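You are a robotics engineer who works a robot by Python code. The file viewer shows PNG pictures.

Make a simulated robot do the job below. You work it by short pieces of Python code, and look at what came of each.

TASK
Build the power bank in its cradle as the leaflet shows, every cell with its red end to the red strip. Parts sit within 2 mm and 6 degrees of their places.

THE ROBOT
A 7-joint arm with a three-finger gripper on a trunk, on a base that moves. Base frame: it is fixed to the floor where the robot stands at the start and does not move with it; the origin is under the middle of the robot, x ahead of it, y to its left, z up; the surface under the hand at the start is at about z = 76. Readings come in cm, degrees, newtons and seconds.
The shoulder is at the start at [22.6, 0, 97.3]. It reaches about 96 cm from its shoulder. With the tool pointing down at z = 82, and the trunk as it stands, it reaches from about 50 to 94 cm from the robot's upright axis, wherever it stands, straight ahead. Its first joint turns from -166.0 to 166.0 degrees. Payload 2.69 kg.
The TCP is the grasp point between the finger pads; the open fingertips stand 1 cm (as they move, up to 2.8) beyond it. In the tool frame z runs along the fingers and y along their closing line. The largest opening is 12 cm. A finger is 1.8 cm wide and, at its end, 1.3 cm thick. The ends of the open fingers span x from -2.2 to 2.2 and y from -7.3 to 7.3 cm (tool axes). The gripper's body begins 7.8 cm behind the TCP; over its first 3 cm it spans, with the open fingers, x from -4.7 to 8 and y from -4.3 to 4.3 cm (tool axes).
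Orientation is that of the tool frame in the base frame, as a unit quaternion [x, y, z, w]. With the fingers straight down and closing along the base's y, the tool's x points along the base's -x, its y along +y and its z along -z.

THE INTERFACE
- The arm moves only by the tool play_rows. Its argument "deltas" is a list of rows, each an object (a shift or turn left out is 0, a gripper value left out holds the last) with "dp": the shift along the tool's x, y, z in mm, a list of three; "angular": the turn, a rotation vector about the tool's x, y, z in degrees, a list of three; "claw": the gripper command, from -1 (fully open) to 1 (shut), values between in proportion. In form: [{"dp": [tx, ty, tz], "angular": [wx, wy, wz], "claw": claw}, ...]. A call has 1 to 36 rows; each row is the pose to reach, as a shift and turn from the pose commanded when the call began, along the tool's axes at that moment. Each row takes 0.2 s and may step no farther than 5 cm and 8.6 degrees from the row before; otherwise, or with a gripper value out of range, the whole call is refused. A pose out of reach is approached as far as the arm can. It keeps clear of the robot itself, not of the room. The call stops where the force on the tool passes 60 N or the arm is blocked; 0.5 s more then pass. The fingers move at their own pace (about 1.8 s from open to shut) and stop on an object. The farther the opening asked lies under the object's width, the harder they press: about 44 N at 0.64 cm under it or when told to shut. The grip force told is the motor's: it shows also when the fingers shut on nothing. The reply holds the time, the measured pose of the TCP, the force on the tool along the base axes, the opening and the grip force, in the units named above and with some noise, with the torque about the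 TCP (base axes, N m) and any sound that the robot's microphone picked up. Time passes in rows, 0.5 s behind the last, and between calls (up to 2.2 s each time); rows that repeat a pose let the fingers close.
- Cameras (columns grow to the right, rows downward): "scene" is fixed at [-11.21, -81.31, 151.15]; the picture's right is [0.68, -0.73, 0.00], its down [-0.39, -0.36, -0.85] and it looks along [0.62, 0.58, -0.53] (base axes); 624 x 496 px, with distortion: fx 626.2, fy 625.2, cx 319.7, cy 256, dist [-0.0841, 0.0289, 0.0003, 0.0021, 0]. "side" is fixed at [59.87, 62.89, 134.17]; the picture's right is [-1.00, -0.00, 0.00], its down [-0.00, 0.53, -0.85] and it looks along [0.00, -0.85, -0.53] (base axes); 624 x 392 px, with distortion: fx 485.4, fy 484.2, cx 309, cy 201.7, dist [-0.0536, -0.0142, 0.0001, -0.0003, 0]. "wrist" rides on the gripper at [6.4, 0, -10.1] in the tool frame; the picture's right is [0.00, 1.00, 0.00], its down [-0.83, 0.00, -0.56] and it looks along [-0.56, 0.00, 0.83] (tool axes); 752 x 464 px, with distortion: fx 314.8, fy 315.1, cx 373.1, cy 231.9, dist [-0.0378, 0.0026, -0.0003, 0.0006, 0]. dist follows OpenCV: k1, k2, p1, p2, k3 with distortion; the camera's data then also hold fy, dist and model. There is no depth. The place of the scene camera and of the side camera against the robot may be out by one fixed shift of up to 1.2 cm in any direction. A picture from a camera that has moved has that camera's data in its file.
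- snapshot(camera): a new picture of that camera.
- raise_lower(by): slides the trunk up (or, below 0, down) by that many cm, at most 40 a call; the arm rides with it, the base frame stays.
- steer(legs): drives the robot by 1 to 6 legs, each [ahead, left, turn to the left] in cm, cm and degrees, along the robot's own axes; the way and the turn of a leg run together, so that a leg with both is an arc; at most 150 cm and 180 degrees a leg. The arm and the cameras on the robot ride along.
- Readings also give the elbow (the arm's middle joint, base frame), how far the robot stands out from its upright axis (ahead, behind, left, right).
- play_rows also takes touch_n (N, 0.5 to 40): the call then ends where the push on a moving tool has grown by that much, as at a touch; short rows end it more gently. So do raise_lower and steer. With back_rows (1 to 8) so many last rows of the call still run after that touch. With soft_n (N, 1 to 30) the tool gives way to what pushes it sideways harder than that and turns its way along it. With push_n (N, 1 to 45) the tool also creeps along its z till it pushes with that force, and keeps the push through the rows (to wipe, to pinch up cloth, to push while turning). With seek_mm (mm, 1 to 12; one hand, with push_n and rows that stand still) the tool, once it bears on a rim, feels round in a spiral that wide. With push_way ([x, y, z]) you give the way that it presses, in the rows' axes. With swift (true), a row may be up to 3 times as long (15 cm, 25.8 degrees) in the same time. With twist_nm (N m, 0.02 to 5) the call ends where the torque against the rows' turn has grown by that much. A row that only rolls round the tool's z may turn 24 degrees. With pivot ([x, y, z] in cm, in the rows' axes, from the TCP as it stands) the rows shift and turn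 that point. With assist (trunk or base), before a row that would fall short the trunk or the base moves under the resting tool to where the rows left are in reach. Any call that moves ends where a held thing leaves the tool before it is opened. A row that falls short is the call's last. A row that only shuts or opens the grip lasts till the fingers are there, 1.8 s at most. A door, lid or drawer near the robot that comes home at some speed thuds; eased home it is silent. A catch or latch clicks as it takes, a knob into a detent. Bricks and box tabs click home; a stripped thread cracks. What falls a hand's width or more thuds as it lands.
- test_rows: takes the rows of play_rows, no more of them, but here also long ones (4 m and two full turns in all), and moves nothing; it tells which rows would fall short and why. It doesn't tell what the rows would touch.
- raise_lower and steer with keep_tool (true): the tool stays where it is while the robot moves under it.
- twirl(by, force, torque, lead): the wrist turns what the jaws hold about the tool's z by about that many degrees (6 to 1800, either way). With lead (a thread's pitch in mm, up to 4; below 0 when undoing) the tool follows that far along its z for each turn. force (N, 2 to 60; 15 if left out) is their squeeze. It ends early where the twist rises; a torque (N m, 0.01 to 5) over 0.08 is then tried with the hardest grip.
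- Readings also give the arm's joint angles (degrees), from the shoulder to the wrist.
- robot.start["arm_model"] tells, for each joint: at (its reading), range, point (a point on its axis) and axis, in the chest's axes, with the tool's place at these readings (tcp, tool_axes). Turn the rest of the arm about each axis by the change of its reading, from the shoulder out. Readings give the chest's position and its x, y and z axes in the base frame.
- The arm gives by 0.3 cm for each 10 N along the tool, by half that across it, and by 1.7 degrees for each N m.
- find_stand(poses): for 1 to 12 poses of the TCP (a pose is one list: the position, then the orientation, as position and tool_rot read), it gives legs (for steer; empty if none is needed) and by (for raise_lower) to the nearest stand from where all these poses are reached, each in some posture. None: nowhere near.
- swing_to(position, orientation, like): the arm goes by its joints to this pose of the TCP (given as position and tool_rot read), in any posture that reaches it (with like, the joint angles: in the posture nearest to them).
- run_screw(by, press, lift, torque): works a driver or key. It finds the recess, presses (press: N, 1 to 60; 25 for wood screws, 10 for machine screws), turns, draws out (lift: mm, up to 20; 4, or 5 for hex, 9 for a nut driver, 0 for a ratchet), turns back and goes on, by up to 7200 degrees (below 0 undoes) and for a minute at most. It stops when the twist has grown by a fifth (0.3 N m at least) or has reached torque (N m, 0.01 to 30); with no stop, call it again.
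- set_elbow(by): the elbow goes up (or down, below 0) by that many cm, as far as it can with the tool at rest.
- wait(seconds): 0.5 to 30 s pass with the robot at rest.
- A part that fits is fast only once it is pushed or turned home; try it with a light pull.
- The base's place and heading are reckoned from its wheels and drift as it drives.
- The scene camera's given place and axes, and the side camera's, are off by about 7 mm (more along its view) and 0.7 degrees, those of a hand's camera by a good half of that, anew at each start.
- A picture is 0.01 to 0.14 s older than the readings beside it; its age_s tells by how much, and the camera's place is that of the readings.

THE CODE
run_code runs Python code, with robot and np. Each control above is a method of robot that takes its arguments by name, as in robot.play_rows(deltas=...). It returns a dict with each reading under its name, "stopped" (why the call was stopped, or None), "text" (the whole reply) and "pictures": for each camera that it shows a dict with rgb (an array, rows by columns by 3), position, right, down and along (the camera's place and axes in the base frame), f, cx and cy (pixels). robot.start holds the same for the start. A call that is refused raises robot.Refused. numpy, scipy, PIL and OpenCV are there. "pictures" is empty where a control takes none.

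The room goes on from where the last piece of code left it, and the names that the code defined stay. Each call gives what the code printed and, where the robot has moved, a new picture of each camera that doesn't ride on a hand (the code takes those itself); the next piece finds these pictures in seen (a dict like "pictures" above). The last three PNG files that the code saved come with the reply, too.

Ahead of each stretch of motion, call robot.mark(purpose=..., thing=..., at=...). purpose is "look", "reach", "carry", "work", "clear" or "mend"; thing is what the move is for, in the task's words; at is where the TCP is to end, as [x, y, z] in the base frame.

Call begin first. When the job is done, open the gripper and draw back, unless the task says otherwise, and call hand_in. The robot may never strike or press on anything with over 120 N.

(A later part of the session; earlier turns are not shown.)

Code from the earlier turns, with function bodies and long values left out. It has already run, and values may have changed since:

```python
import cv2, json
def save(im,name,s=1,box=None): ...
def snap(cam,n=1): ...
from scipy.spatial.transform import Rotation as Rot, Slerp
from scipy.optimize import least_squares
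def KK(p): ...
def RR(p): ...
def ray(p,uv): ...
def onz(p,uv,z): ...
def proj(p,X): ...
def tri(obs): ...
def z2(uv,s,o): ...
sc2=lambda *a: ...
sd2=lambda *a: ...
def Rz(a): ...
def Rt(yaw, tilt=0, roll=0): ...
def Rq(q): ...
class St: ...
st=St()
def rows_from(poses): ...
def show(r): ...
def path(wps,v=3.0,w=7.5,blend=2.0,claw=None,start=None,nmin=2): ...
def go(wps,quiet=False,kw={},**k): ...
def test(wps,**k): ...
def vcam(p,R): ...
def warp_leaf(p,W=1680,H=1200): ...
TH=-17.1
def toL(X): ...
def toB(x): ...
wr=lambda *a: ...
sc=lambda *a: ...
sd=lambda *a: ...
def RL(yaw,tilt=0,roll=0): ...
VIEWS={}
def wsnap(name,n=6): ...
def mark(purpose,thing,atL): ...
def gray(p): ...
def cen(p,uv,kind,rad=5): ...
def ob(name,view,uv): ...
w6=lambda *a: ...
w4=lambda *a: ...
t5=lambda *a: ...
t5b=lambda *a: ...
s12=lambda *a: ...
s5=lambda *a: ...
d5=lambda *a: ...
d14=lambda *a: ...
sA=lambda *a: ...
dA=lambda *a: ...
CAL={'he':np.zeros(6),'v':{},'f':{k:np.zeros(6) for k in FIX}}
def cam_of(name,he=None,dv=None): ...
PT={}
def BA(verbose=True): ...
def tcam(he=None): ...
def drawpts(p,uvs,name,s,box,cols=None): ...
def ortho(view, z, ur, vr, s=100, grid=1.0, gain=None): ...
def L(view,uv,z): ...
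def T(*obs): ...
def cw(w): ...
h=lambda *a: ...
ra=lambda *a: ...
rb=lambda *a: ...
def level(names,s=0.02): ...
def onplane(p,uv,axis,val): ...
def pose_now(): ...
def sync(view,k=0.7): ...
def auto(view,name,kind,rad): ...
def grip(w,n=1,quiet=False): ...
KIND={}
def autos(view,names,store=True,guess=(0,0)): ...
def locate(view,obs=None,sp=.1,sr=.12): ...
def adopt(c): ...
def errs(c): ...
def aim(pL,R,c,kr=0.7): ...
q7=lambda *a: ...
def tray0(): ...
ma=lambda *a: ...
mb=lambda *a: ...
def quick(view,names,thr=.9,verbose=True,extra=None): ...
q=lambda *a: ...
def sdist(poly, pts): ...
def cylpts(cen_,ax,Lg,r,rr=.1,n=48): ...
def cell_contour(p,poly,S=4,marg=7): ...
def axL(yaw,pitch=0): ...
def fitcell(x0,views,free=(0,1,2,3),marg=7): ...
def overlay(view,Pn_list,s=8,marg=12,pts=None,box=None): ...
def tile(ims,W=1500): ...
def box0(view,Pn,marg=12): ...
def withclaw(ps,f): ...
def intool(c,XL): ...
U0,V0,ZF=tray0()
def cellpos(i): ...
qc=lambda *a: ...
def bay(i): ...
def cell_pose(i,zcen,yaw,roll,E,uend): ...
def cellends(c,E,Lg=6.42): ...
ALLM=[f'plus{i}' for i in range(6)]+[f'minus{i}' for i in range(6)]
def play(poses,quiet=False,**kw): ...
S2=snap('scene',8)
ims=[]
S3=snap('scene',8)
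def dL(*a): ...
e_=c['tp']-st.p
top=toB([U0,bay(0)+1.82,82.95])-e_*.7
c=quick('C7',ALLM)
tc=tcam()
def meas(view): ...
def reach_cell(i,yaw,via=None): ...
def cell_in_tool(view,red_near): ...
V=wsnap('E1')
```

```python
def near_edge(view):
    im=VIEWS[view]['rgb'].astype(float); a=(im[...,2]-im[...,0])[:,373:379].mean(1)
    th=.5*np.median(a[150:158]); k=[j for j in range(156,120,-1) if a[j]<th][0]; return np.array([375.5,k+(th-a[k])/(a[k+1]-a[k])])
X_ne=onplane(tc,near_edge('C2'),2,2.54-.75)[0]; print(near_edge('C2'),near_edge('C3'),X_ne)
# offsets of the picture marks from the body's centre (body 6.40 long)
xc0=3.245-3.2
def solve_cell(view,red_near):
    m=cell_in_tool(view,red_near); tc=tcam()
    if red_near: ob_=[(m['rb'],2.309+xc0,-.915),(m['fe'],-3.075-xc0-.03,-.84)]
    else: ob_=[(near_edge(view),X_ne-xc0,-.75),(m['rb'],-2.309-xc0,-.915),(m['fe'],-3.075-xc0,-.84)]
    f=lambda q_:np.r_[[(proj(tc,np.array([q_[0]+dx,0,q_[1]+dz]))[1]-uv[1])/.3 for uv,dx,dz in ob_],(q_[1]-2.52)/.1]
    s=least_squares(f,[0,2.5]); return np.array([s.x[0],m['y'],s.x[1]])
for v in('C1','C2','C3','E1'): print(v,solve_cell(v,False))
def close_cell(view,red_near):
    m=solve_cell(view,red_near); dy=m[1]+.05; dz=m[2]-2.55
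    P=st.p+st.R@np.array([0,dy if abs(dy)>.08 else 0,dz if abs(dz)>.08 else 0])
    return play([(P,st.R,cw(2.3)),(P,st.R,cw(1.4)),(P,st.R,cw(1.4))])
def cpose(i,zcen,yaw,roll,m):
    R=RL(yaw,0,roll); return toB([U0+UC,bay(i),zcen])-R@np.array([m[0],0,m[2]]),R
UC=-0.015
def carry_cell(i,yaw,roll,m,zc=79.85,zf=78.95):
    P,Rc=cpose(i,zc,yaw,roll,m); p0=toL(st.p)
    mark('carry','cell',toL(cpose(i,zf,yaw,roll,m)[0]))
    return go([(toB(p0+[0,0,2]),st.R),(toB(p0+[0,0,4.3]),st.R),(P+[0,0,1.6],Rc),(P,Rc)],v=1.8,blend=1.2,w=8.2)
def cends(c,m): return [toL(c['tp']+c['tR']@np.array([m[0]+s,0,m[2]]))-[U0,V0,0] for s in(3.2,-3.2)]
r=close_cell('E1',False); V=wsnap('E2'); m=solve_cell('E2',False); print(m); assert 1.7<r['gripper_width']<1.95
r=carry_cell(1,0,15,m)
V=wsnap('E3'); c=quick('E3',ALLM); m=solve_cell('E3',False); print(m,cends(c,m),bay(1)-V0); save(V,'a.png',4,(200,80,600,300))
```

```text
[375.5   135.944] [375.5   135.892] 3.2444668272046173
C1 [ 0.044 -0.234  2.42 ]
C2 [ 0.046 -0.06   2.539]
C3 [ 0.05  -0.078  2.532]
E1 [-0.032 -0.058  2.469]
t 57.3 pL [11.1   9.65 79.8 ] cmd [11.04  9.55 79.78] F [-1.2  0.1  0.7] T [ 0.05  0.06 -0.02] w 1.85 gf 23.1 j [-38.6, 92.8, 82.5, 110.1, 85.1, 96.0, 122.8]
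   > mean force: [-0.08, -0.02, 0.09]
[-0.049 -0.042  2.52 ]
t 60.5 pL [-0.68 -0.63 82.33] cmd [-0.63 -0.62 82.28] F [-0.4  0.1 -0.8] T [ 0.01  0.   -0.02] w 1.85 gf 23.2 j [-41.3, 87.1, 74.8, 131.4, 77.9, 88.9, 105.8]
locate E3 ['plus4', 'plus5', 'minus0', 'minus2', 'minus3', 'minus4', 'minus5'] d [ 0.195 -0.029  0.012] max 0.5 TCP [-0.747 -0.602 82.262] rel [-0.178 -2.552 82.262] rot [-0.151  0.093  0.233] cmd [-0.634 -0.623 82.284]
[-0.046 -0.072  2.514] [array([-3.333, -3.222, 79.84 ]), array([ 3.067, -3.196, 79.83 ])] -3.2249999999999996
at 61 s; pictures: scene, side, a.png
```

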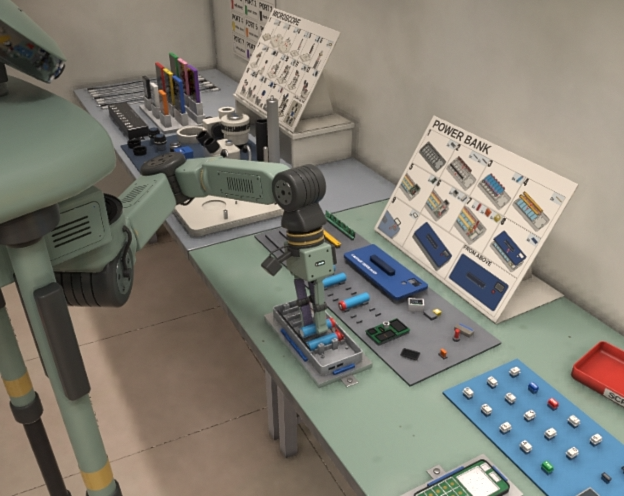

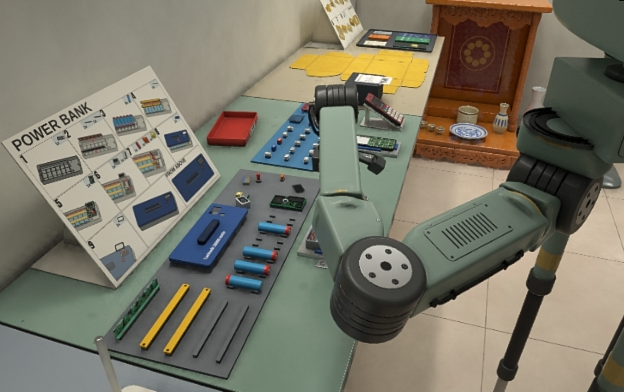

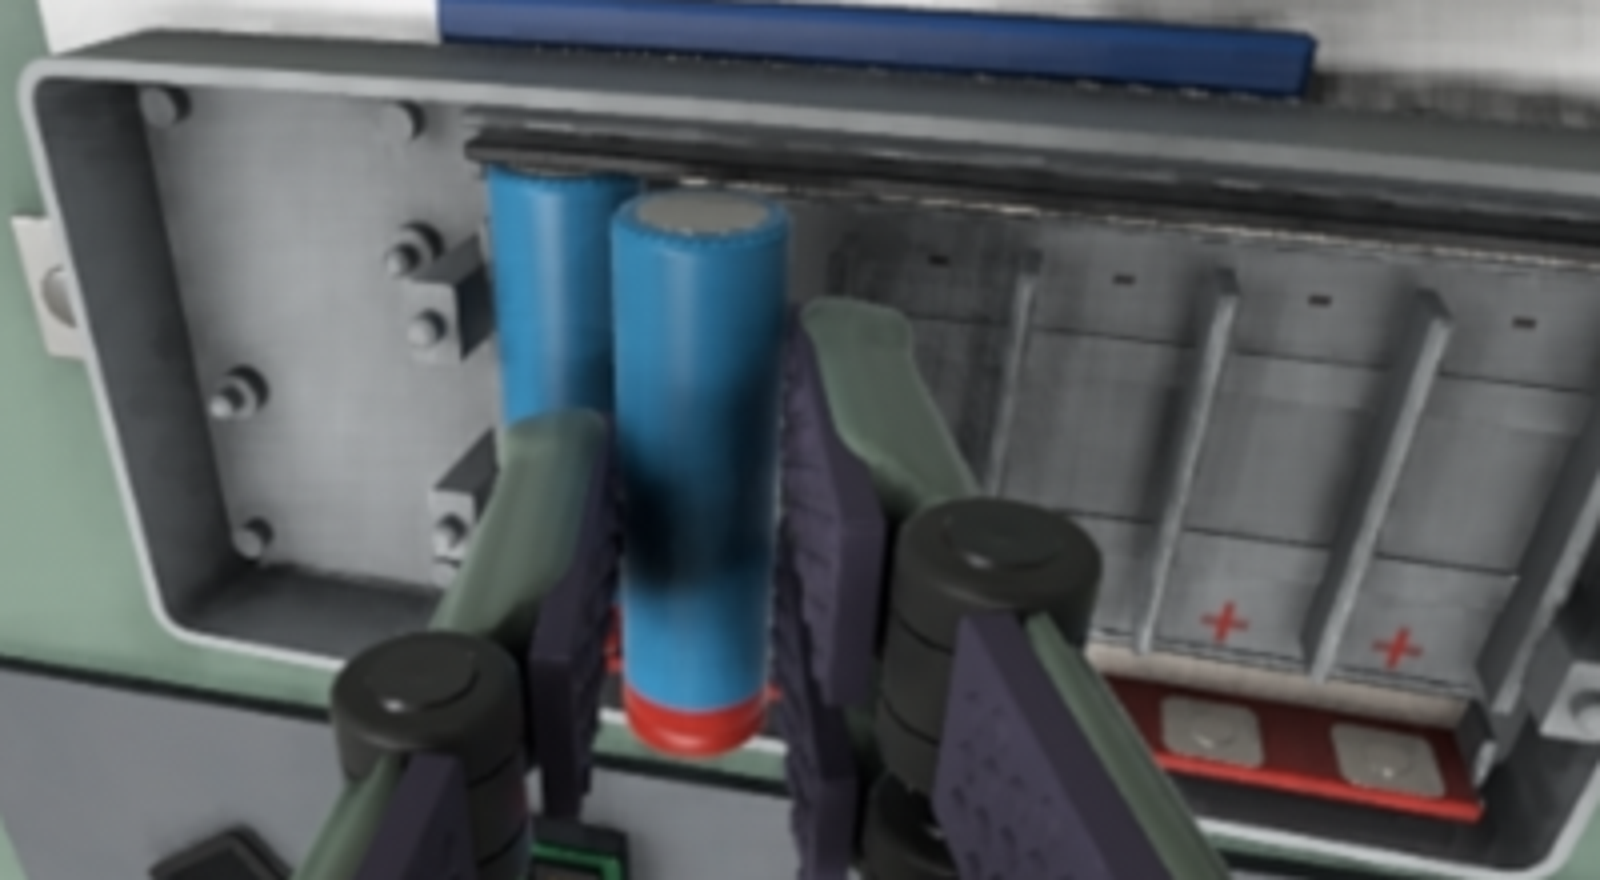

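```python
def patch(c_,X,rad,s=25):
    t=np.arange(-int(rad*s),int(rad*s)+1)/s; Vv,Uu=np.meshgrid(t,t); Pn=X+np.stack([Uu,Vv,0*Uu],-1)@Rz(TH).T; uv=proj(c_,Pn).astype(np.float32)
    if uv[...,0].min()<0 or uv[...,0].max()>751 or uv[...,1].min()<0 or uv[...,1].max()>463 or (X-c_['position'])@c_['along']<3: return None
    return cv2.remap(c_['rgb'].astype(np.float32).mean(2),uv[...,0],uv[...,1],cv2.INTER_CUBIC)
def tmatch(c_,ref,X,rad,srch=.45,s=25):
    a=patch(ref,X,rad,s); b=patch(c_,X,rad+srch,s)
    if a is None or b is None: return None,-1
    m=cv2.matchTemplate(b,a,cv2.TM_CCOEFF_NORMED); i,j=np.unravel_index(m.argmax(),m.shape)
    if i in(0,m.shape[0]-1) or j in(0,m.shape[1]-1): return None,-1
    g=np.array([m[i+1,j]-m[i-1,j],m[i,j+1]-m[i,j-1]])/2; H=np.array([[m[i+1,j]-2*m[i,j]+m[i-1,j],(m[i+1,j+1]-m[i+1,j-1]-m[i-1,j+1]+m[i-1,j-1])/4],[0,m[i,j+1]-2*m[i,j]+m[i,j-1]]]); H[1,0]=H[0,1]
    if np.linalg.eigvalsh(H).max()>-2e-4: return None,-1
    d=(np.array([i,j])-np.linalg.solve(H,g).clip(-1,1)-(np.array(m.shape)-1)/2)/s
    return proj(c_,X+dL(d[0],d[1],0)),m[i,j]
# reference features: name -> (point, radius, reference views)
FE={}
def addfe(name,X,rad,refs): FE[name]=(np.array(X),rad,refs)
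for k,refs in dict(plate1=['C1','W0'],plate2=['C1','W0'],plate3=['M1','W0'],plate4=['M1','W0']).items(): addfe(k,PT[k],.55,refs)
addfe('spot',PT['spot'],.5,['R4','W0']); addfe('spot2',PT['spot2'],.5,['M1','T1'])
addfe('bolt+',PT['bolt+'],.8,['M1','W0'])
for k in('pinPCB2','bossF2','bossN2','bossN','pinPCB','pinNL','pinFL','pinNR','pinFR'): addfe(k,PT[k],.3,['M1','E3','C7'])
for k,a in dict(rimNR=ma(108,375),rimFR=ma(600,1450),rimNL=mb(935,392),rimFL=mb(600,1470)).items(): addfe(k,onz(cam_of('M1'),a,78.9),.4,['M1'])
def loc2(view,marks=(),fes=None,thr=.8,nmin=.82,verbose=True,extra=None):
    V=VIEWS[view]; d=np.zeros(6)
    for it in range(2):
        c_=cam_of(view,None,d); o={}
        for k in (fes or FE):
            X,rad,refs=FE[k]; res=[tmatch(c_,cam_of(rf),X,rad,.45 if it==0 else .2) for rf in refs if rf!=view]
            uv,sc_=max(res,key=lambda a:a[1])
            if sc_>nmin: o[k]=(X,uv,.45)
        for k in marks:
            kind,rr=KIND[k]; dd=(PT[k]-c_['position'])@c_['along']; uv=proj(c_,PT[k])
            if 5<uv[0]<746 and 5<uv[1]<458:
                u2=cen(V,uv,kind,max(3,rr*315/dd)*(1.3 if it==0 else 1))
                if np.all(np.isfinite(u2)): o[k]=(PT[k],u2,.25)
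        for k,uv in (extra or {}).items(): o[k]=(PT[k],uv,.45)
        while True:
            X=np.array([a[0] for a in o.values()]); U=np.array([a[1] for a in o.values()]); S_=np.array([a[2] for a in o.values()])[:,None]
            d=least_squares(lambda d:np.r_[d/.1,((proj(cam_of(view,None,d),X)-U)/S_).ravel()],np.zeros(6),loss='soft_l1',f_scale=2).x
            e=np.abs(proj(cam_of(view,None,d),X)-U).max(1)
            if e.max()<thr or len(o)<=3: break
            o.pop(list(o)[int(e.argmax())])
    CAL['v'][view]=d; c=cam_of(view); V['obs']={k:a[1] for k,a in o.items()}
    if verbose: print('loc',view,' '.join(o),'| d',d[:3].round(2),'max',e.max().round(1),'rel',(toL(c['tp'])-[U0,V0,0]).round(3),'err',(toL(c['tp'])-toL(st.p)).round(2),'rot',(Rot.from_matrix(c['tR']@st.R.T).as_rotvec(degrees=True)@Rz(TH)).round(2))
    return c
def marks(bs): return [f'{s}{i}' for i in bs for s in('plus','minus')]
c=loc2('E3',marks([2,3,4,5])); c=loc2('E3'); c=loc2('C5'); c=loc2('C5',marks([1,2,3,4,5])); c=loc2('T1'); c=loc2('T1',marks(range(6)))
c=loc2('E3',marks([2,3,4,5])); print(cends(c,m))
```

```text
loc E3 plate3 plate4 spot2 bolt+ pinPCB2 bossF2 bossN2 bossN pinPCB pinNL pinFL pinNR pinFR rimNR rimFR rimNL rimFL minus2 minus3 plus4 minus4 plus5 minus5 | d [ 0.22 -0.03 -0.09] max 0.6 rel [-0.153 -2.547 82.164] err [-0.09  0.03 -0.12] rot [0.01 0.02 0.23]
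loc E3 plate3 plate4 spot2 bolt+ pinPCB2 bossF2 bossN2 bossN pinPCB pinNL pinFL pinNR pinFR rimNR rimFR rimNL rimFL | d [ 0.22 -0.02 -0.09] max 0.5 rel [-0.152 -2.539 82.16 ] err [-0.09  0.03 -0.12] rot [-0.03  0.05  0.21]
loc C5 plate4 spot2 pinPCB2 bossF2 bossN2 bossN pinPCB pinNL pinFL pinNR rimNR rimFR rimFL | d [ 0.1   0.08 -0.04] max 0.5 rel [-0.042 -4.578 81.331] err [ 0.02 -2.01 -0.95] rot [-2.72  0.13 -0.17]
loc C5 plate4 spot2 pinPCB2 bossF2 bossN2 bossN pinPCB pinNL pinFL pinNR rimNR rimFR rimFL minus2 plus3 minus3 plus4 minus4 plus5 minus5 | d [ 0.09  0.07 -0.04] max 0.5 rel [-0.045 -4.584 81.331] err [ 0.02 -2.01 -0.95] rot [-2.67  0.08 -0.12]
loc T1 plate2 pinFR | d [ 0.06 -0.38  0.21] max 1.1 rel [ 2.72  -1.42  85.192] err [2.78 1.15 2.91] rot [11.59 11.81 89.58]
loc T1 plate2 plus0 minus0 plus1 minus1 plus2 minus2 plus3 minus3 plus4 minus4 plus5 minus5 | d [ 0.04 -0.04 -0.  ] max 0.4 rel [ 2.6   -1.106 84.98 ] err [2.66 1.47 2.7 ] rot [11.56 11.82 89.34]
loc E3 plate3 plate4 spot2 bolt+ pinPCB2 bossF2 bossN2 bossN pinPCB pinNL pinFL pinNR pinFR rimNR rimFR rimNL rimFL minus2 minus3 plus4 minus4 plus5 minus5 | d [ 0.22 -0.03 -0.09] max 0.6 rel [-0.153 -2.547 82.164] err [-0.09  0.03 -0.12] rot [0.01 0.02 0.23]
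[array([-3.305, -3.21 , 79.736]), array([ 3.095, -3.184, 79.734])]
at 61 s; pictures: none, as the robot has not moved
```

```python
def lower_cell(i,yaw,roll,m,c,zf=78.97):
    st.p=st.p+0.3*(c['tp']-st.p)
    Pf,Rc=cpose(i,zf,yaw,roll,m); P,Rg=aim(toL(Pf),Rc,c); h_=st.p[2]-P[2]
    return play([(P+[0,0,h_*z],Rg,None) for z in(.85,.55,.25,0)])
r=lower_cell(1,0,15,m,c)
V=wsnap('E4'); c=loc2('E4',marks([2,3,4,5])); print(cends(c,m))
```

```text
t 61.6 pL [-0.52 -0.59 81.54] cmd [-0.57 -0.64 81.48] F [-0.2  0.3 -0.6] T [ 0.    0.03 -0.04] w 1.85 gf 23.5 j [-41.3, 86.6, 75.8, 131.4, 78.8, 88.5, 106.6]
loc E4 plate3 plate4 spot2 bolt+ pinPCB2 bossF2 bossN2 bossN pinPCB pinNL pinFL pinNR pinFR rimNR rimFR rimNL rimFL minus2 minus3 plus4 minus4 plus5 minus5 | d [ 0.1   0.05 -0.07] max 0.6 rel [-0.022 -2.566 81.498] err [-0.02  0.03  0.02] rot [ 0.01 -0.01 -0.12]
[array([-3.178, -3.201, 79.068]), array([ 3.222, -3.233, 79.071])]
at 62 s; pictures: scene, side
```

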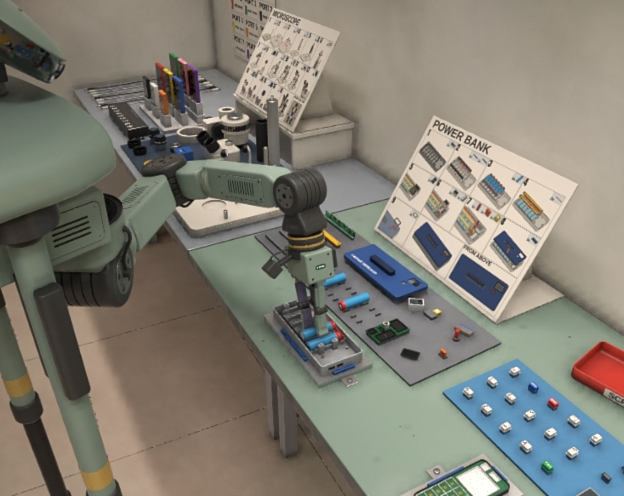

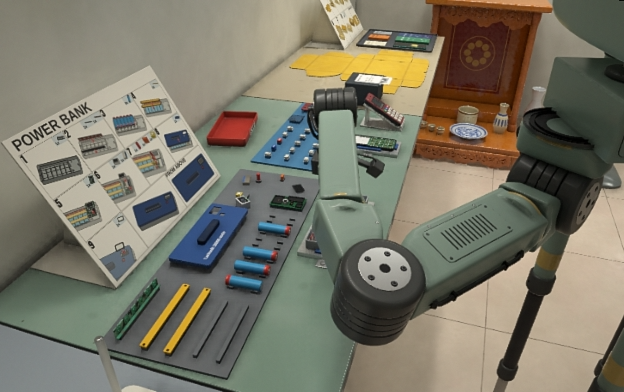

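```python
def release_and_over(i,yaw,side,c,w=2.35):
    """side=+1: hand stands to +v, the finger on the -v side presses"""
    mark('clear','cell',toL(st.p)); e_=c['tp']-st.p
    play([(st.p,st.R,cw(w))],quiet=True)
    top=toB([U0,bay(i)+side*(w/2+.65),83.05])-e_*.7
    mark('work','cell',[U0,bay(i)+side*(w/2+.65),81.9])
    return go([(st.p-st.R[:,2]*1.1,st.R),(top,RL(yaw))],v=.9,w=7,blend=.3)
def press_cell():
    top=st.p.copy(); R=st.R
    return play([(top-[0,0,z],R,None) for z in(.3,.55,.8,1.0,1.2,1.35,1.48)],touch_n=14)
def show_cell(view,i,z,name='a.png'):
    save(overlay(view,[cylpts(toB([U0,bay(j),z if j==i else 77.85]),axL(0),6.42,.91,.12) for j in DONE+[i]],4,box=(180,90,570,300)),name)
DONE=[0]
r=release_and_over(1,0,1,c)
V=wsnap('E5'); c=loc2('E5',marks([3,4,5])); show_cell('E5',1,78.6)
```

```text
t 63.5 pL [-0.39  0.46 83.18] cmd [-0.55  0.53 83.04] F [-0.1 -0.4 -0.6] T [-0.01  0.02  0.01] w 2.31 gf 0.0 j [-34.4, 96.3, 76.7, 129.0, 76.8, 96.3, 101.1]
loc E5 plate3 plate4 spot2 bolt+ pinPCB2 bossF2 bossN2 bossN pinPCB pinNL pinFL pinNR pinFR rimFR rimFL minus3 minus4 plus5 minus5 | d [ 0.1  -0.09  0.01] max 0.6 rel [-0.027 -1.444 83.018] err [-0.04 -0.02 -0.02] rot [ 0.1  -0.1  -0.03]
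at 64 s; pictures: scene, side, a.png
```

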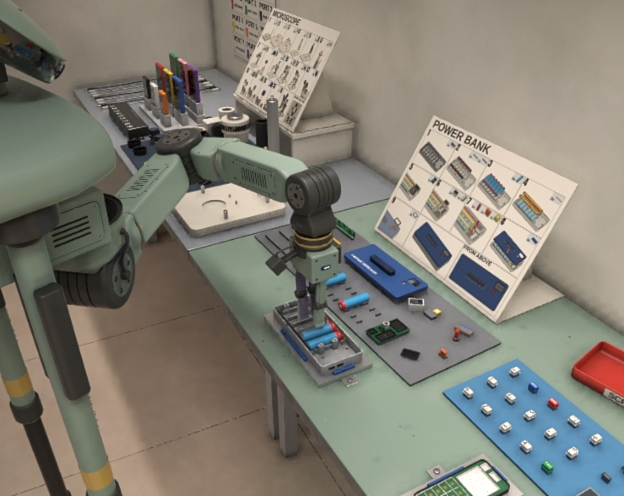

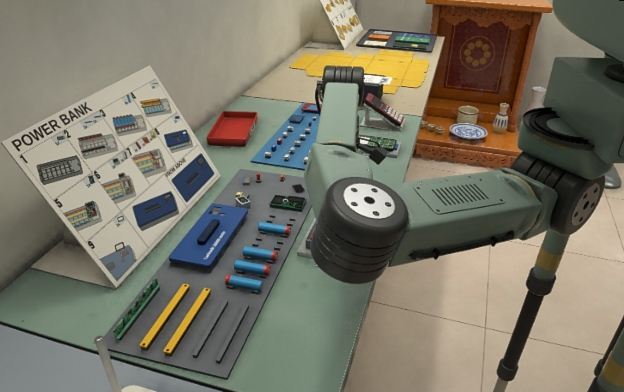

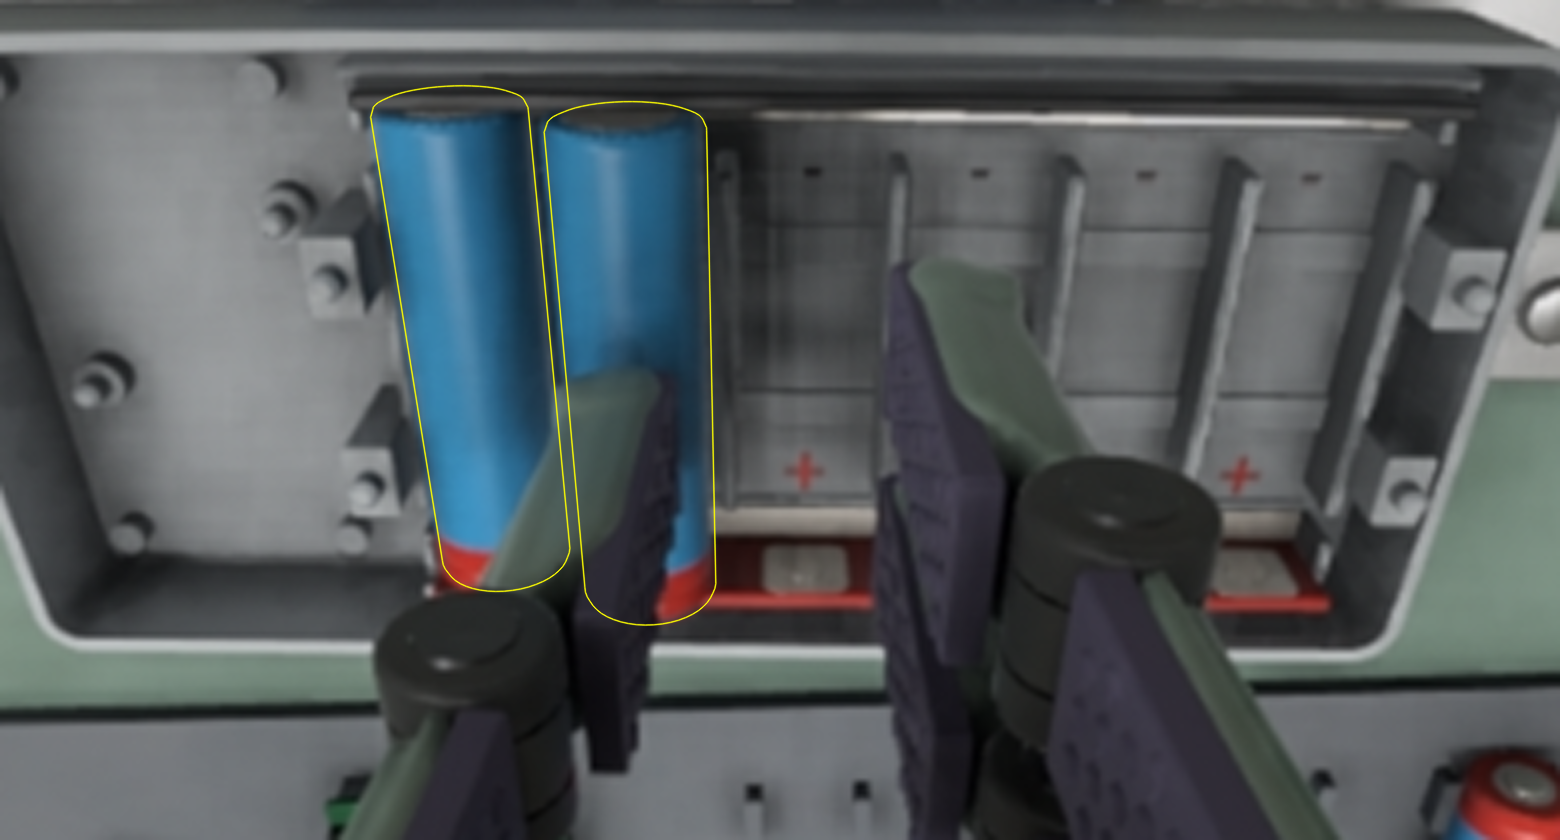

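```python
r=press_cell()
V=wsnap('E6'); c=loc2('E6',marks([3,4,5])); DONE=[0,1]; show_cell('E6',1,77.85,'b.png')
assert 'snap' in r['text']
r=reach_cell(1,0); V=wsnap('F1'); print(solve_cell('F1',True),cell_in_tool('F1',True),toL(meas('F1'))); save(V,'a.png',6,(310,110,440,290))
```

```text
t 65.3 pL [-0.44  0.5  81.84] cmd [-0.55  0.53 81.56] F [-0.7 -1.2  8. ] T [-0.22 -0.01 -0.06] w 2.4 gf 1.1 j [-34.7, 95.3, 78.4, 129.6, 78.5, 95.1, 101.2]
   > heard: snap
loc E6 plate3 plate4 spot2 bolt+ pinPCB2 bossF2 bossN2 bossN pinPCB pinNL pinFL pinNR pinFR rimNR rimFR rimFL minus3 minus4 plus5 minus5 | d [ 0.1  -0.12 -0.02] max 0.7 rel [-0.03  -1.507 81.777] err [-0.05 -0.09  0.22] rot [-0.35 -0.19 -0.06]
t 68.0 pL [11.26  5.36 79.86] cmd [11.21  5.37 79.7 ] F [0.6 0.6 0.1] T [ 0.01 -0.01  0.  ] w 2.98 gf 0.1 j [-32.9, 93.5, 83.4, 109.0, 84.5, 95.3, 118.3]
[ 0.063 -0.01   2.342] {'y': np.float64(-0.01046130415188805), 'yaw': np.float64(0.07677664840390756), 'rb': array([375.   , 160.285]), 'fe': array([374.   , 269.809])} [11.146  5.391 79.692]
at 68 s; pictures: scene, side, b.png, a.png
```

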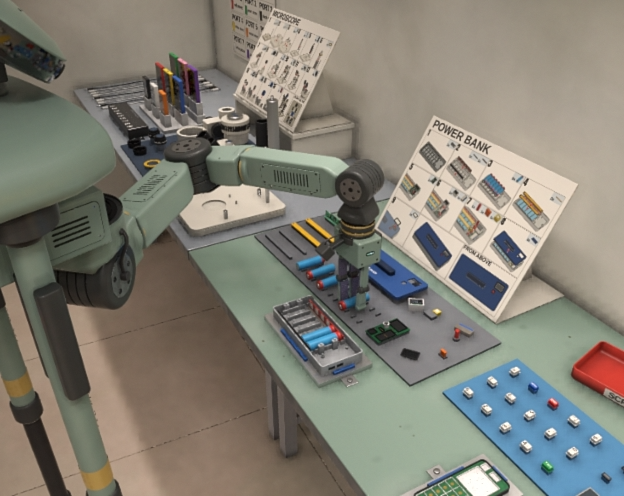

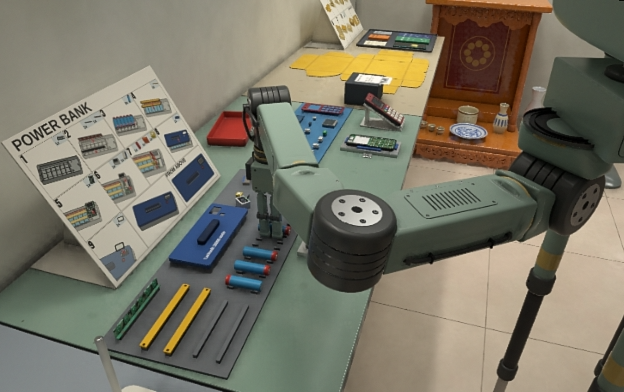

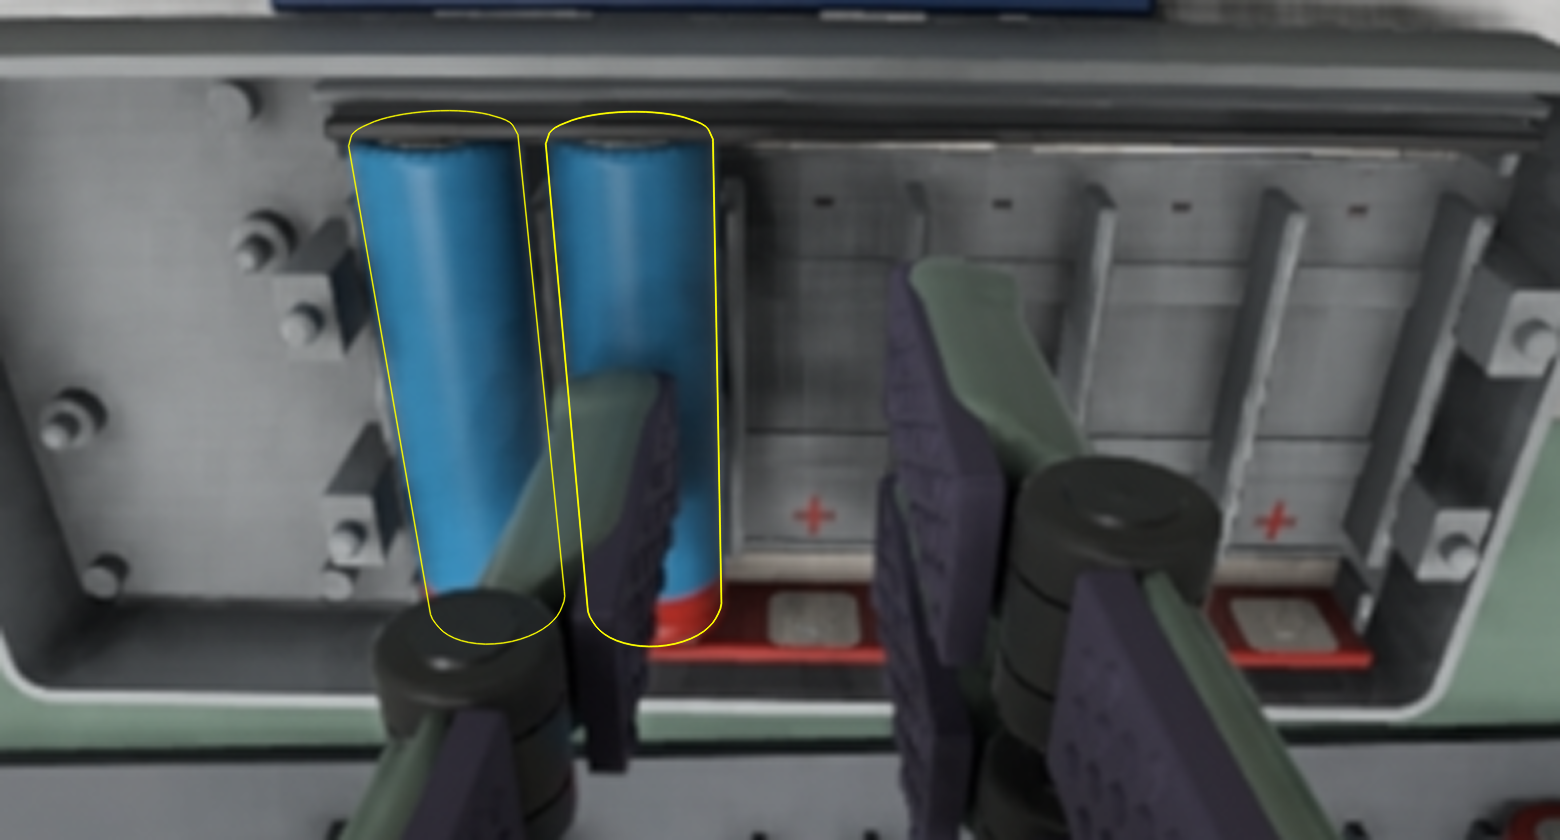

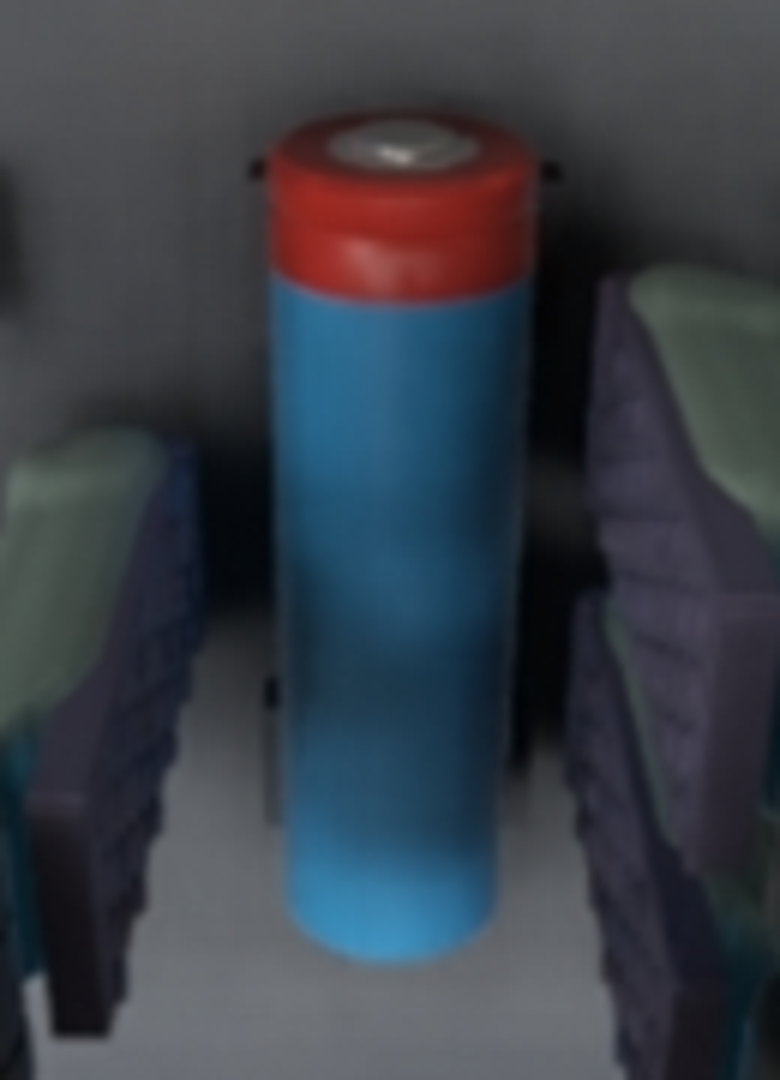

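```python
mm=cell_in_tool('F1',True); tc=tcam(); zc_=2.48
xe=onplane(tc,qc(402,146),2,zc_)[0]; xb=xe-3.2; print('end face',xe)
RB_N=onplane(tc,mm['rb'],2,zc_-.915)[0]-xb; FE_N=onplane(tc,mm['fe'],2,zc_-.84)[0]-xb; print(xb,RB_N,FE_N)
def solve_cell(view,red_near):
    m=cell_in_tool(view,red_near); tc=tcam()
    if red_near: ob_=[(m['rb'],RB_N,-.915),(m['fe'],FE_N,-.84)]
    else: ob_=[(near_edge(view),X_ne-xc0,-.75),(m['rb'],-2.309-xc0,-.915),(m['fe'],-3.075-xc0,-.84)]
    f=lambda q_:np.r_[[(proj(tc,np.array([q_[0]+dx,0,q_[1]+dz]))[1]-uv[1])/.3 for uv,dx,dz in ob_],(q_[1]-2.52)/.1]
    s=least_squares(f,[0,2.5]); return np.array([s.x[0],m['y'],s.x[1]])
print(solve_cell('F1',True))
def carry_turn(i,yaw0,yaw,roll,m,zc=79.85,zf=78.95):
    P,Rc=cpose(i,zc,yaw,roll,m); p0=toL(st.p); P1=toL(P); sg=np.sign(yaw-yaw0)
    mark('carry','cell',toL(cpose(i,zf,yaw,roll,m)[0]))
    wp=[(toB(p0+[0,0,2.2]),st.R),(toB(p0+[-.3,0,4.6]),RL(yaw0+sg*15)),(toB((p0+P1)/2*[1,1,0]+[0,0,85]),RL((yaw0+yaw)/2)),(P+[0,0,1.8],RL(yaw-sg*6,0,roll)),(P,Rc)]
    test(wp,v=1.8,blend=1.2,w=8.2)
    return go(wp,v=1.8,blend=1.2,w=8.2)
r=close_cell('F1',True); V=wsnap('F2'); m=solve_cell('F2',True); print(m); assert 1.7<r['gripper_width']<1.95
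r=carry_turn(2,2.35,180,-15,m)
V=wsnap('F3'); c=loc2('F3',marks([3,4,5])); m=solve_cell('F3',True); print(m,cends(c,m),bay(2)-V0); save(V,'w.png',2)
```

```text
end face 3.117494303232993
-0.08250569676700703 2.451921766870351 -3.1361906212651256
[-0.086 -0.01   2.487]
t 69.4 pL [11.26  5.46 79.77] cmd [11.21  5.37 79.7 ] F [-0.3  0.6  1.2] T [ 0.07  0.02 -0.04] w 1.82 gf 21.5 j [-33.3, 93.5, 83.3, 109.4, 84.7, 95.0, 118.3]
   > mean force: [-0.1, 0.86, 0.13]
[-0.089 -0.047  2.491]
25 every row is in reach
t 74.9 pL [-0.48  1.46 82.37] cmd [-0.5   1.52 82.26] F [ 0.4  0.1 -0.1] T [-0.01 -0.    0.06] w 1.82 gf 20.7 j [-48.8, 108.2, 83.8, 131.2, 65.4, 69.1, -63.2]
loc F3 rimNR rimFR plus3 plus4 minus4 plus5 minus5 | d [-0.21  0.06 -0.12] max 0.5 rel [ 0.185 -0.466 82.205] err [ 0.11 -0.04 -0.05] rot [-0.09  0.02 -0.26]
[-0.09  -0.035  2.501] [array([ 3.29 , -1.132, 79.789]), array([-3.11 , -1.103, 79.792])] -1.075
at 75 s; pictures: scene, side, w.png
```

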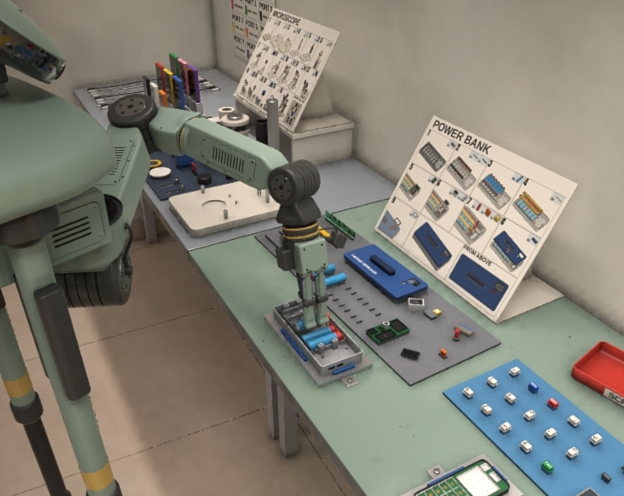

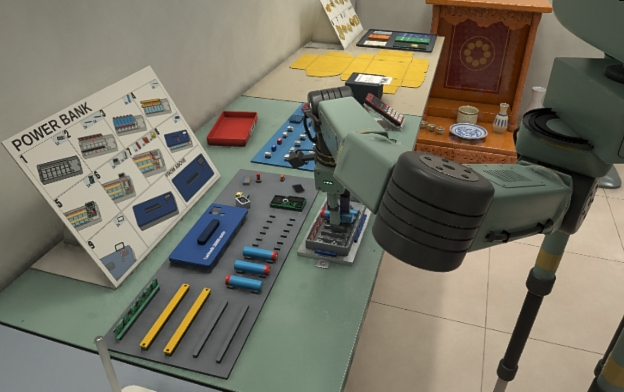

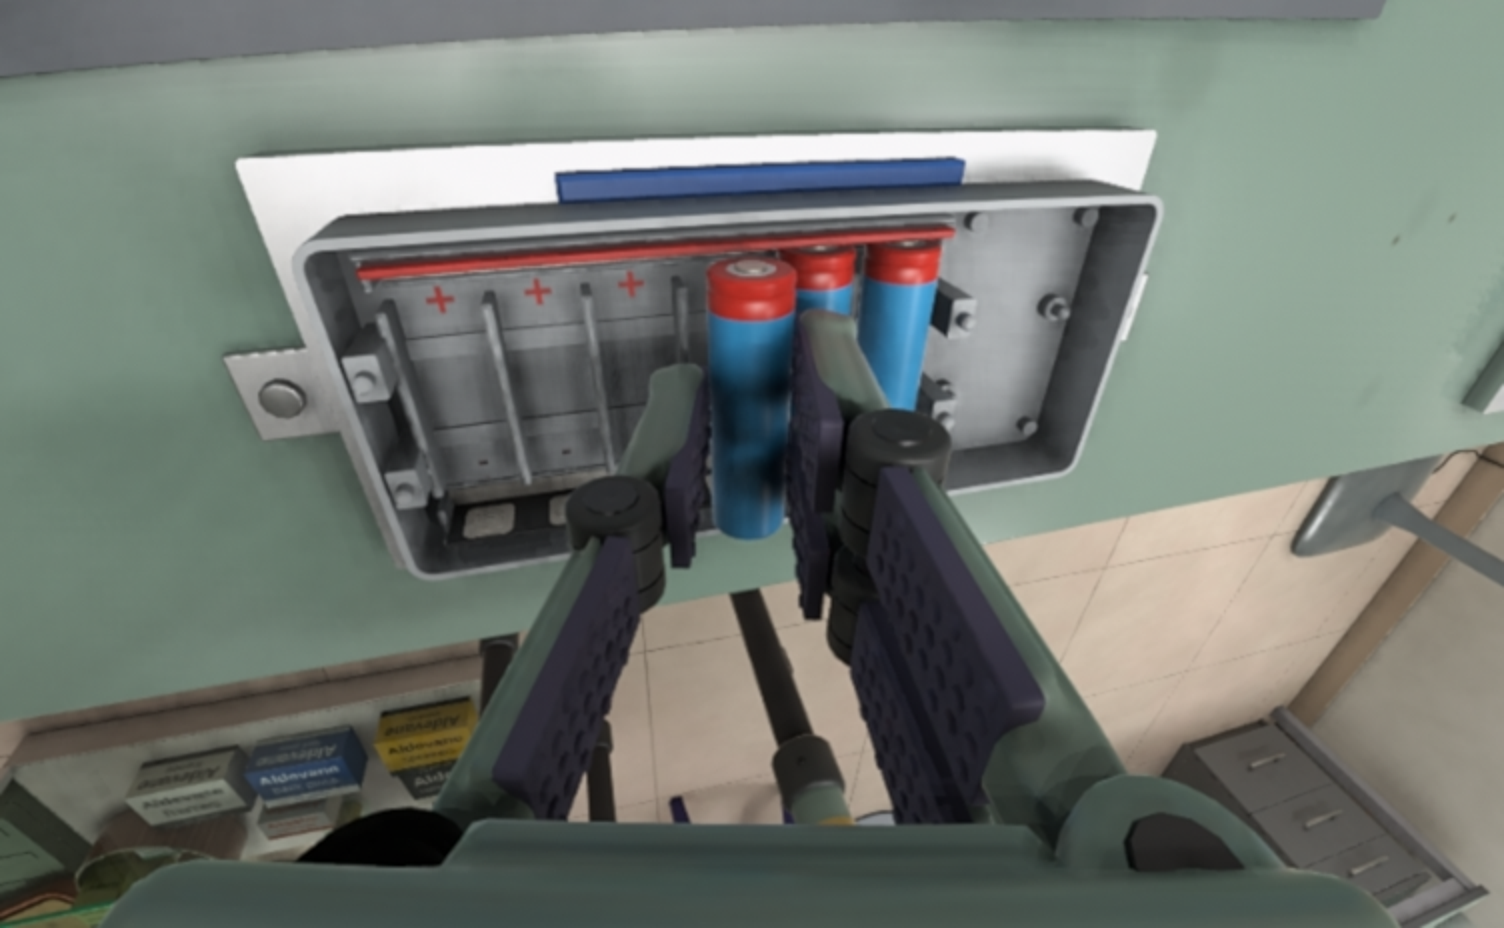

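```python
F3=VIEWS['F3']; save(F3,'a.png',7,(460,55,590,255)); save(F3,'b.png',7,(105,70,305,295))
```

```text
at 75 s; pictures: a.png, b.png
```

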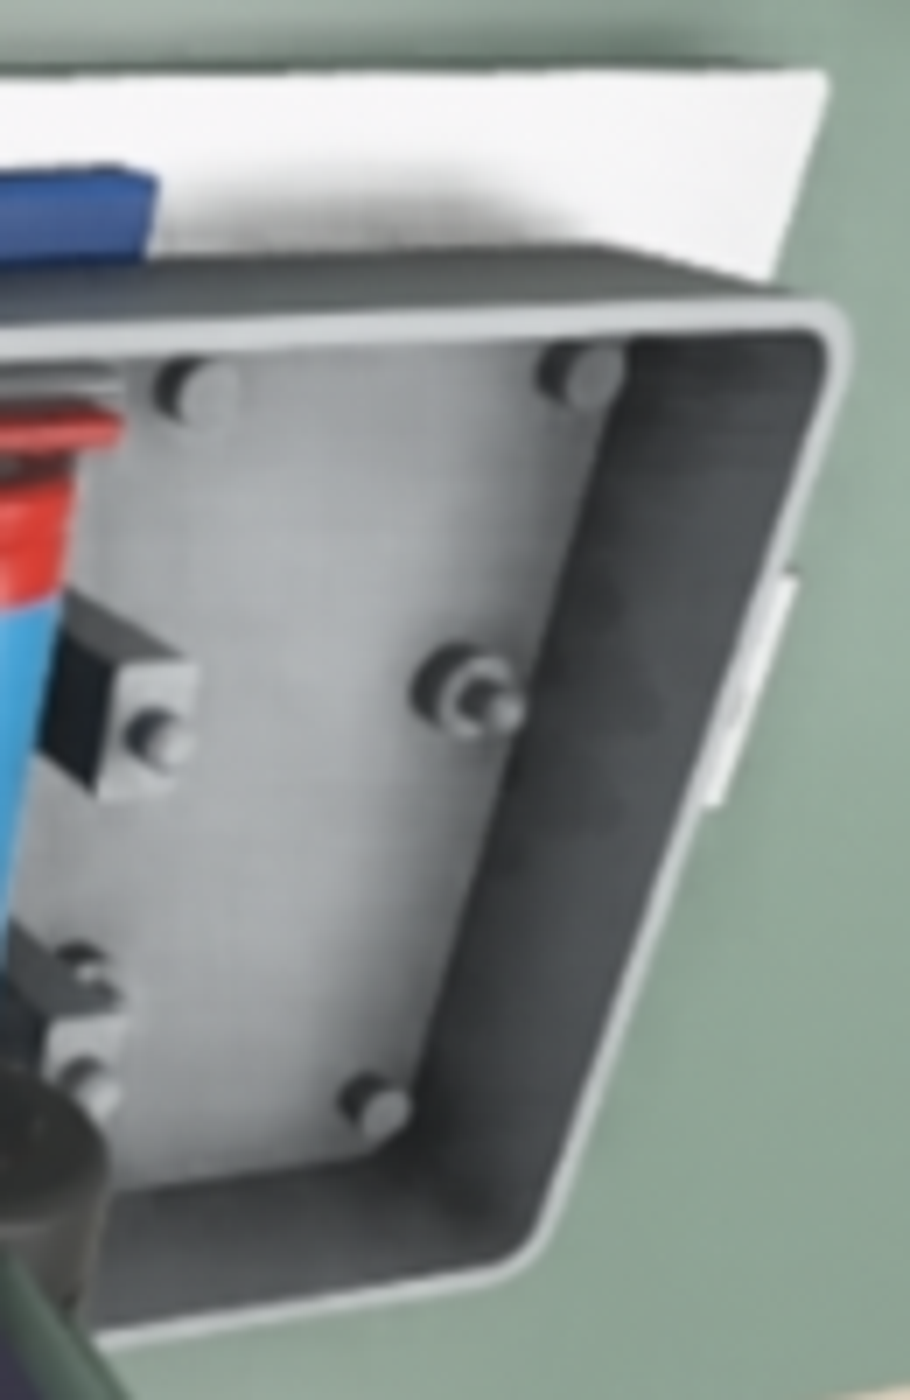

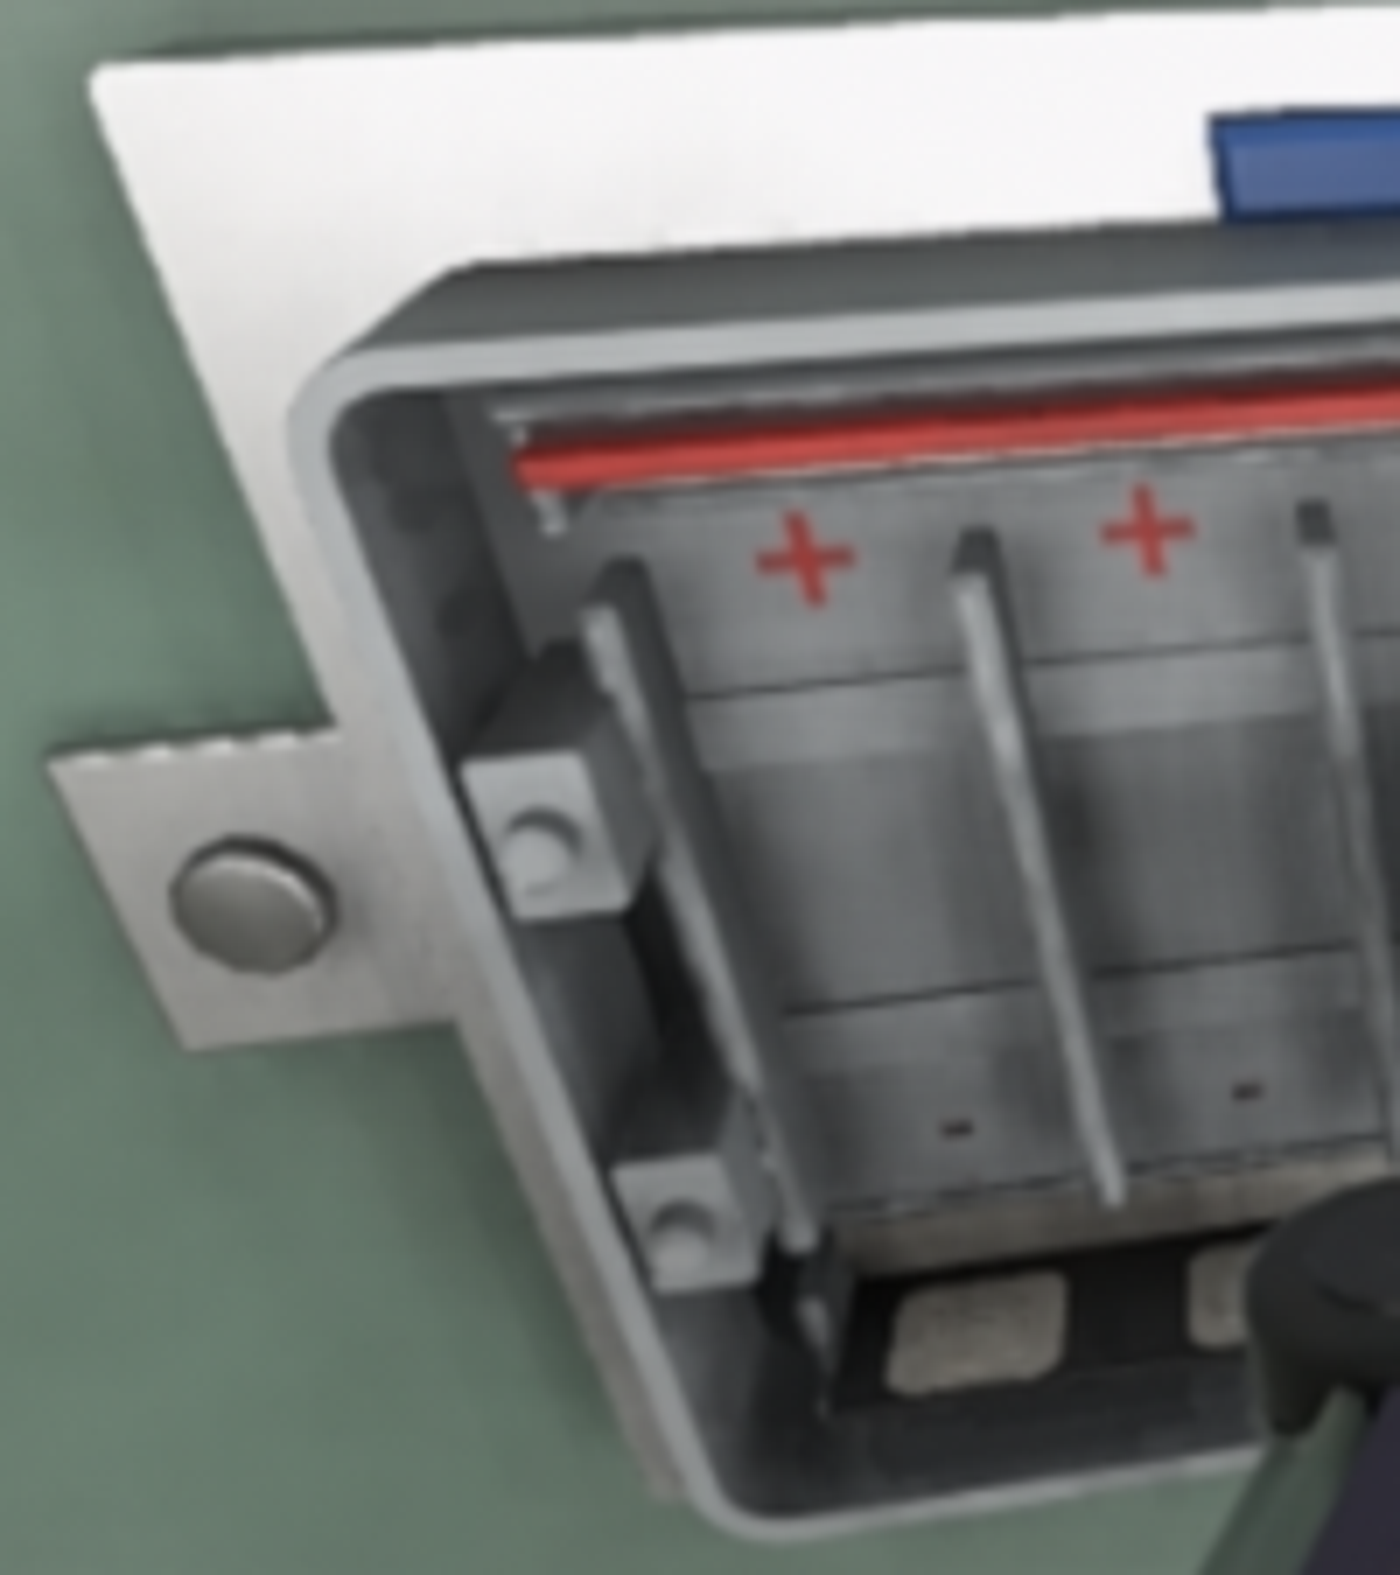

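```python
fa=lambda *a:z2(a,7,(460,55)); fb=lambda *a:z2(a,7,(105,70))
ex=dict(bossF=fa(210,394),bossF2=fa(592,378),bossN2=fa(383,1111),pinPCB2=fa(504,713),pinFR=fa(168,748),plate1=fa(833,70),plate2=fb(84,67),pinFL=fb(527,862),pinNL=fb(675,1245))
c=loc2('F3',marks([3,4,5]),fes=['rimNR','rimFR'],extra=ex,thr=1.0); print(cends(c,m))
for k in('bossF2','bossN2','pinPCB2','pinFR','pinFL','pinNL','plate1','plate2','bolt+'): FE[k][2].append('F3')
addfe('bossF',PT['bossF'],.3,['F3'])
for k,a in dict(rimFR2=fa(825,325),rimNR2=fa(520,1258),rimFL2=fb(330,390),rimNL2=fb(735,1515)).items(): addfe(k,onz(cam_of('F3'),a,78.9),.4,['F3'])
print({k:(toL(FE[k][0])-[U0,V0,0]).round(2) for k in FE if k.startswith('rim')})
r=lower_cell(2,180,-15,m,c)
V=wsnap('F4'); c=loc2('F4',marks([3,4,5])); print(cends(c,m))
```

```text
loc F3 rimNR rimFR plus3 plus4 minus4 plus5 minus5 bossF bossN2 pinPCB2 pinFR pinFL | d [-0.2   0.05 -0.12] max 0.8 rel [ 0.191 -0.47  82.2  ] err [ 0.12 -0.04 -0.06] rot [-0.09  0.05 -0.22]
[array([ 3.296, -1.133, 79.783]), array([-3.104, -1.108, 79.788])]
{'rimNR': array([ -4.03, -11.62,  78.9 ]), 'rimFR': array([  3.94, -11.68,  78.9 ]), 'rimNL': array([-4.03,  7.03, 78.9 ]), 'rimFL': array([ 3.89,  7.03, 78.9 ]), 'rimFR2': array([  3.99, -11.57,  78.9 ]), 'rimNR2': array([ -3.9 , -11.67,  78.9 ]), 'rimFL2': array([ 3.99,  7.  , 78.9 ]), 'rimNL2': array([-3.84,  7.09, 78.9 ])}
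t 75.9 pL [-0.48  1.64 81.61] cmd [-0.58  1.55 81.42] F [-0.1 -1.2 -0.1] T [-0.02  0.03 -0.01] w 1.82 gf 21.3 j [-48.8, 108.0, 84.9, 131.7, 66.5, 68.1, -63.9]
loc F4 plate1 plate2 bolt+ pinPCB2 bossF2 bossN2 pinNL pinFL pinFR rimNR bossF rimFR2 rimNR2 rimFL2 rimNL2 plus3 plus4 minus4 plus5 minus5 | d [-0.15 -0.07 -0.04] max 0.5 rel [ 0.152 -0.452 81.452] err [ 0.16 -0.05  0.03] rot [-0.17  0.04  0.08]
[array([ 3.264, -1.091, 79.037]), array([-3.136, -1.117, 79.038])]
at 76 s; pictures: scene, side
```

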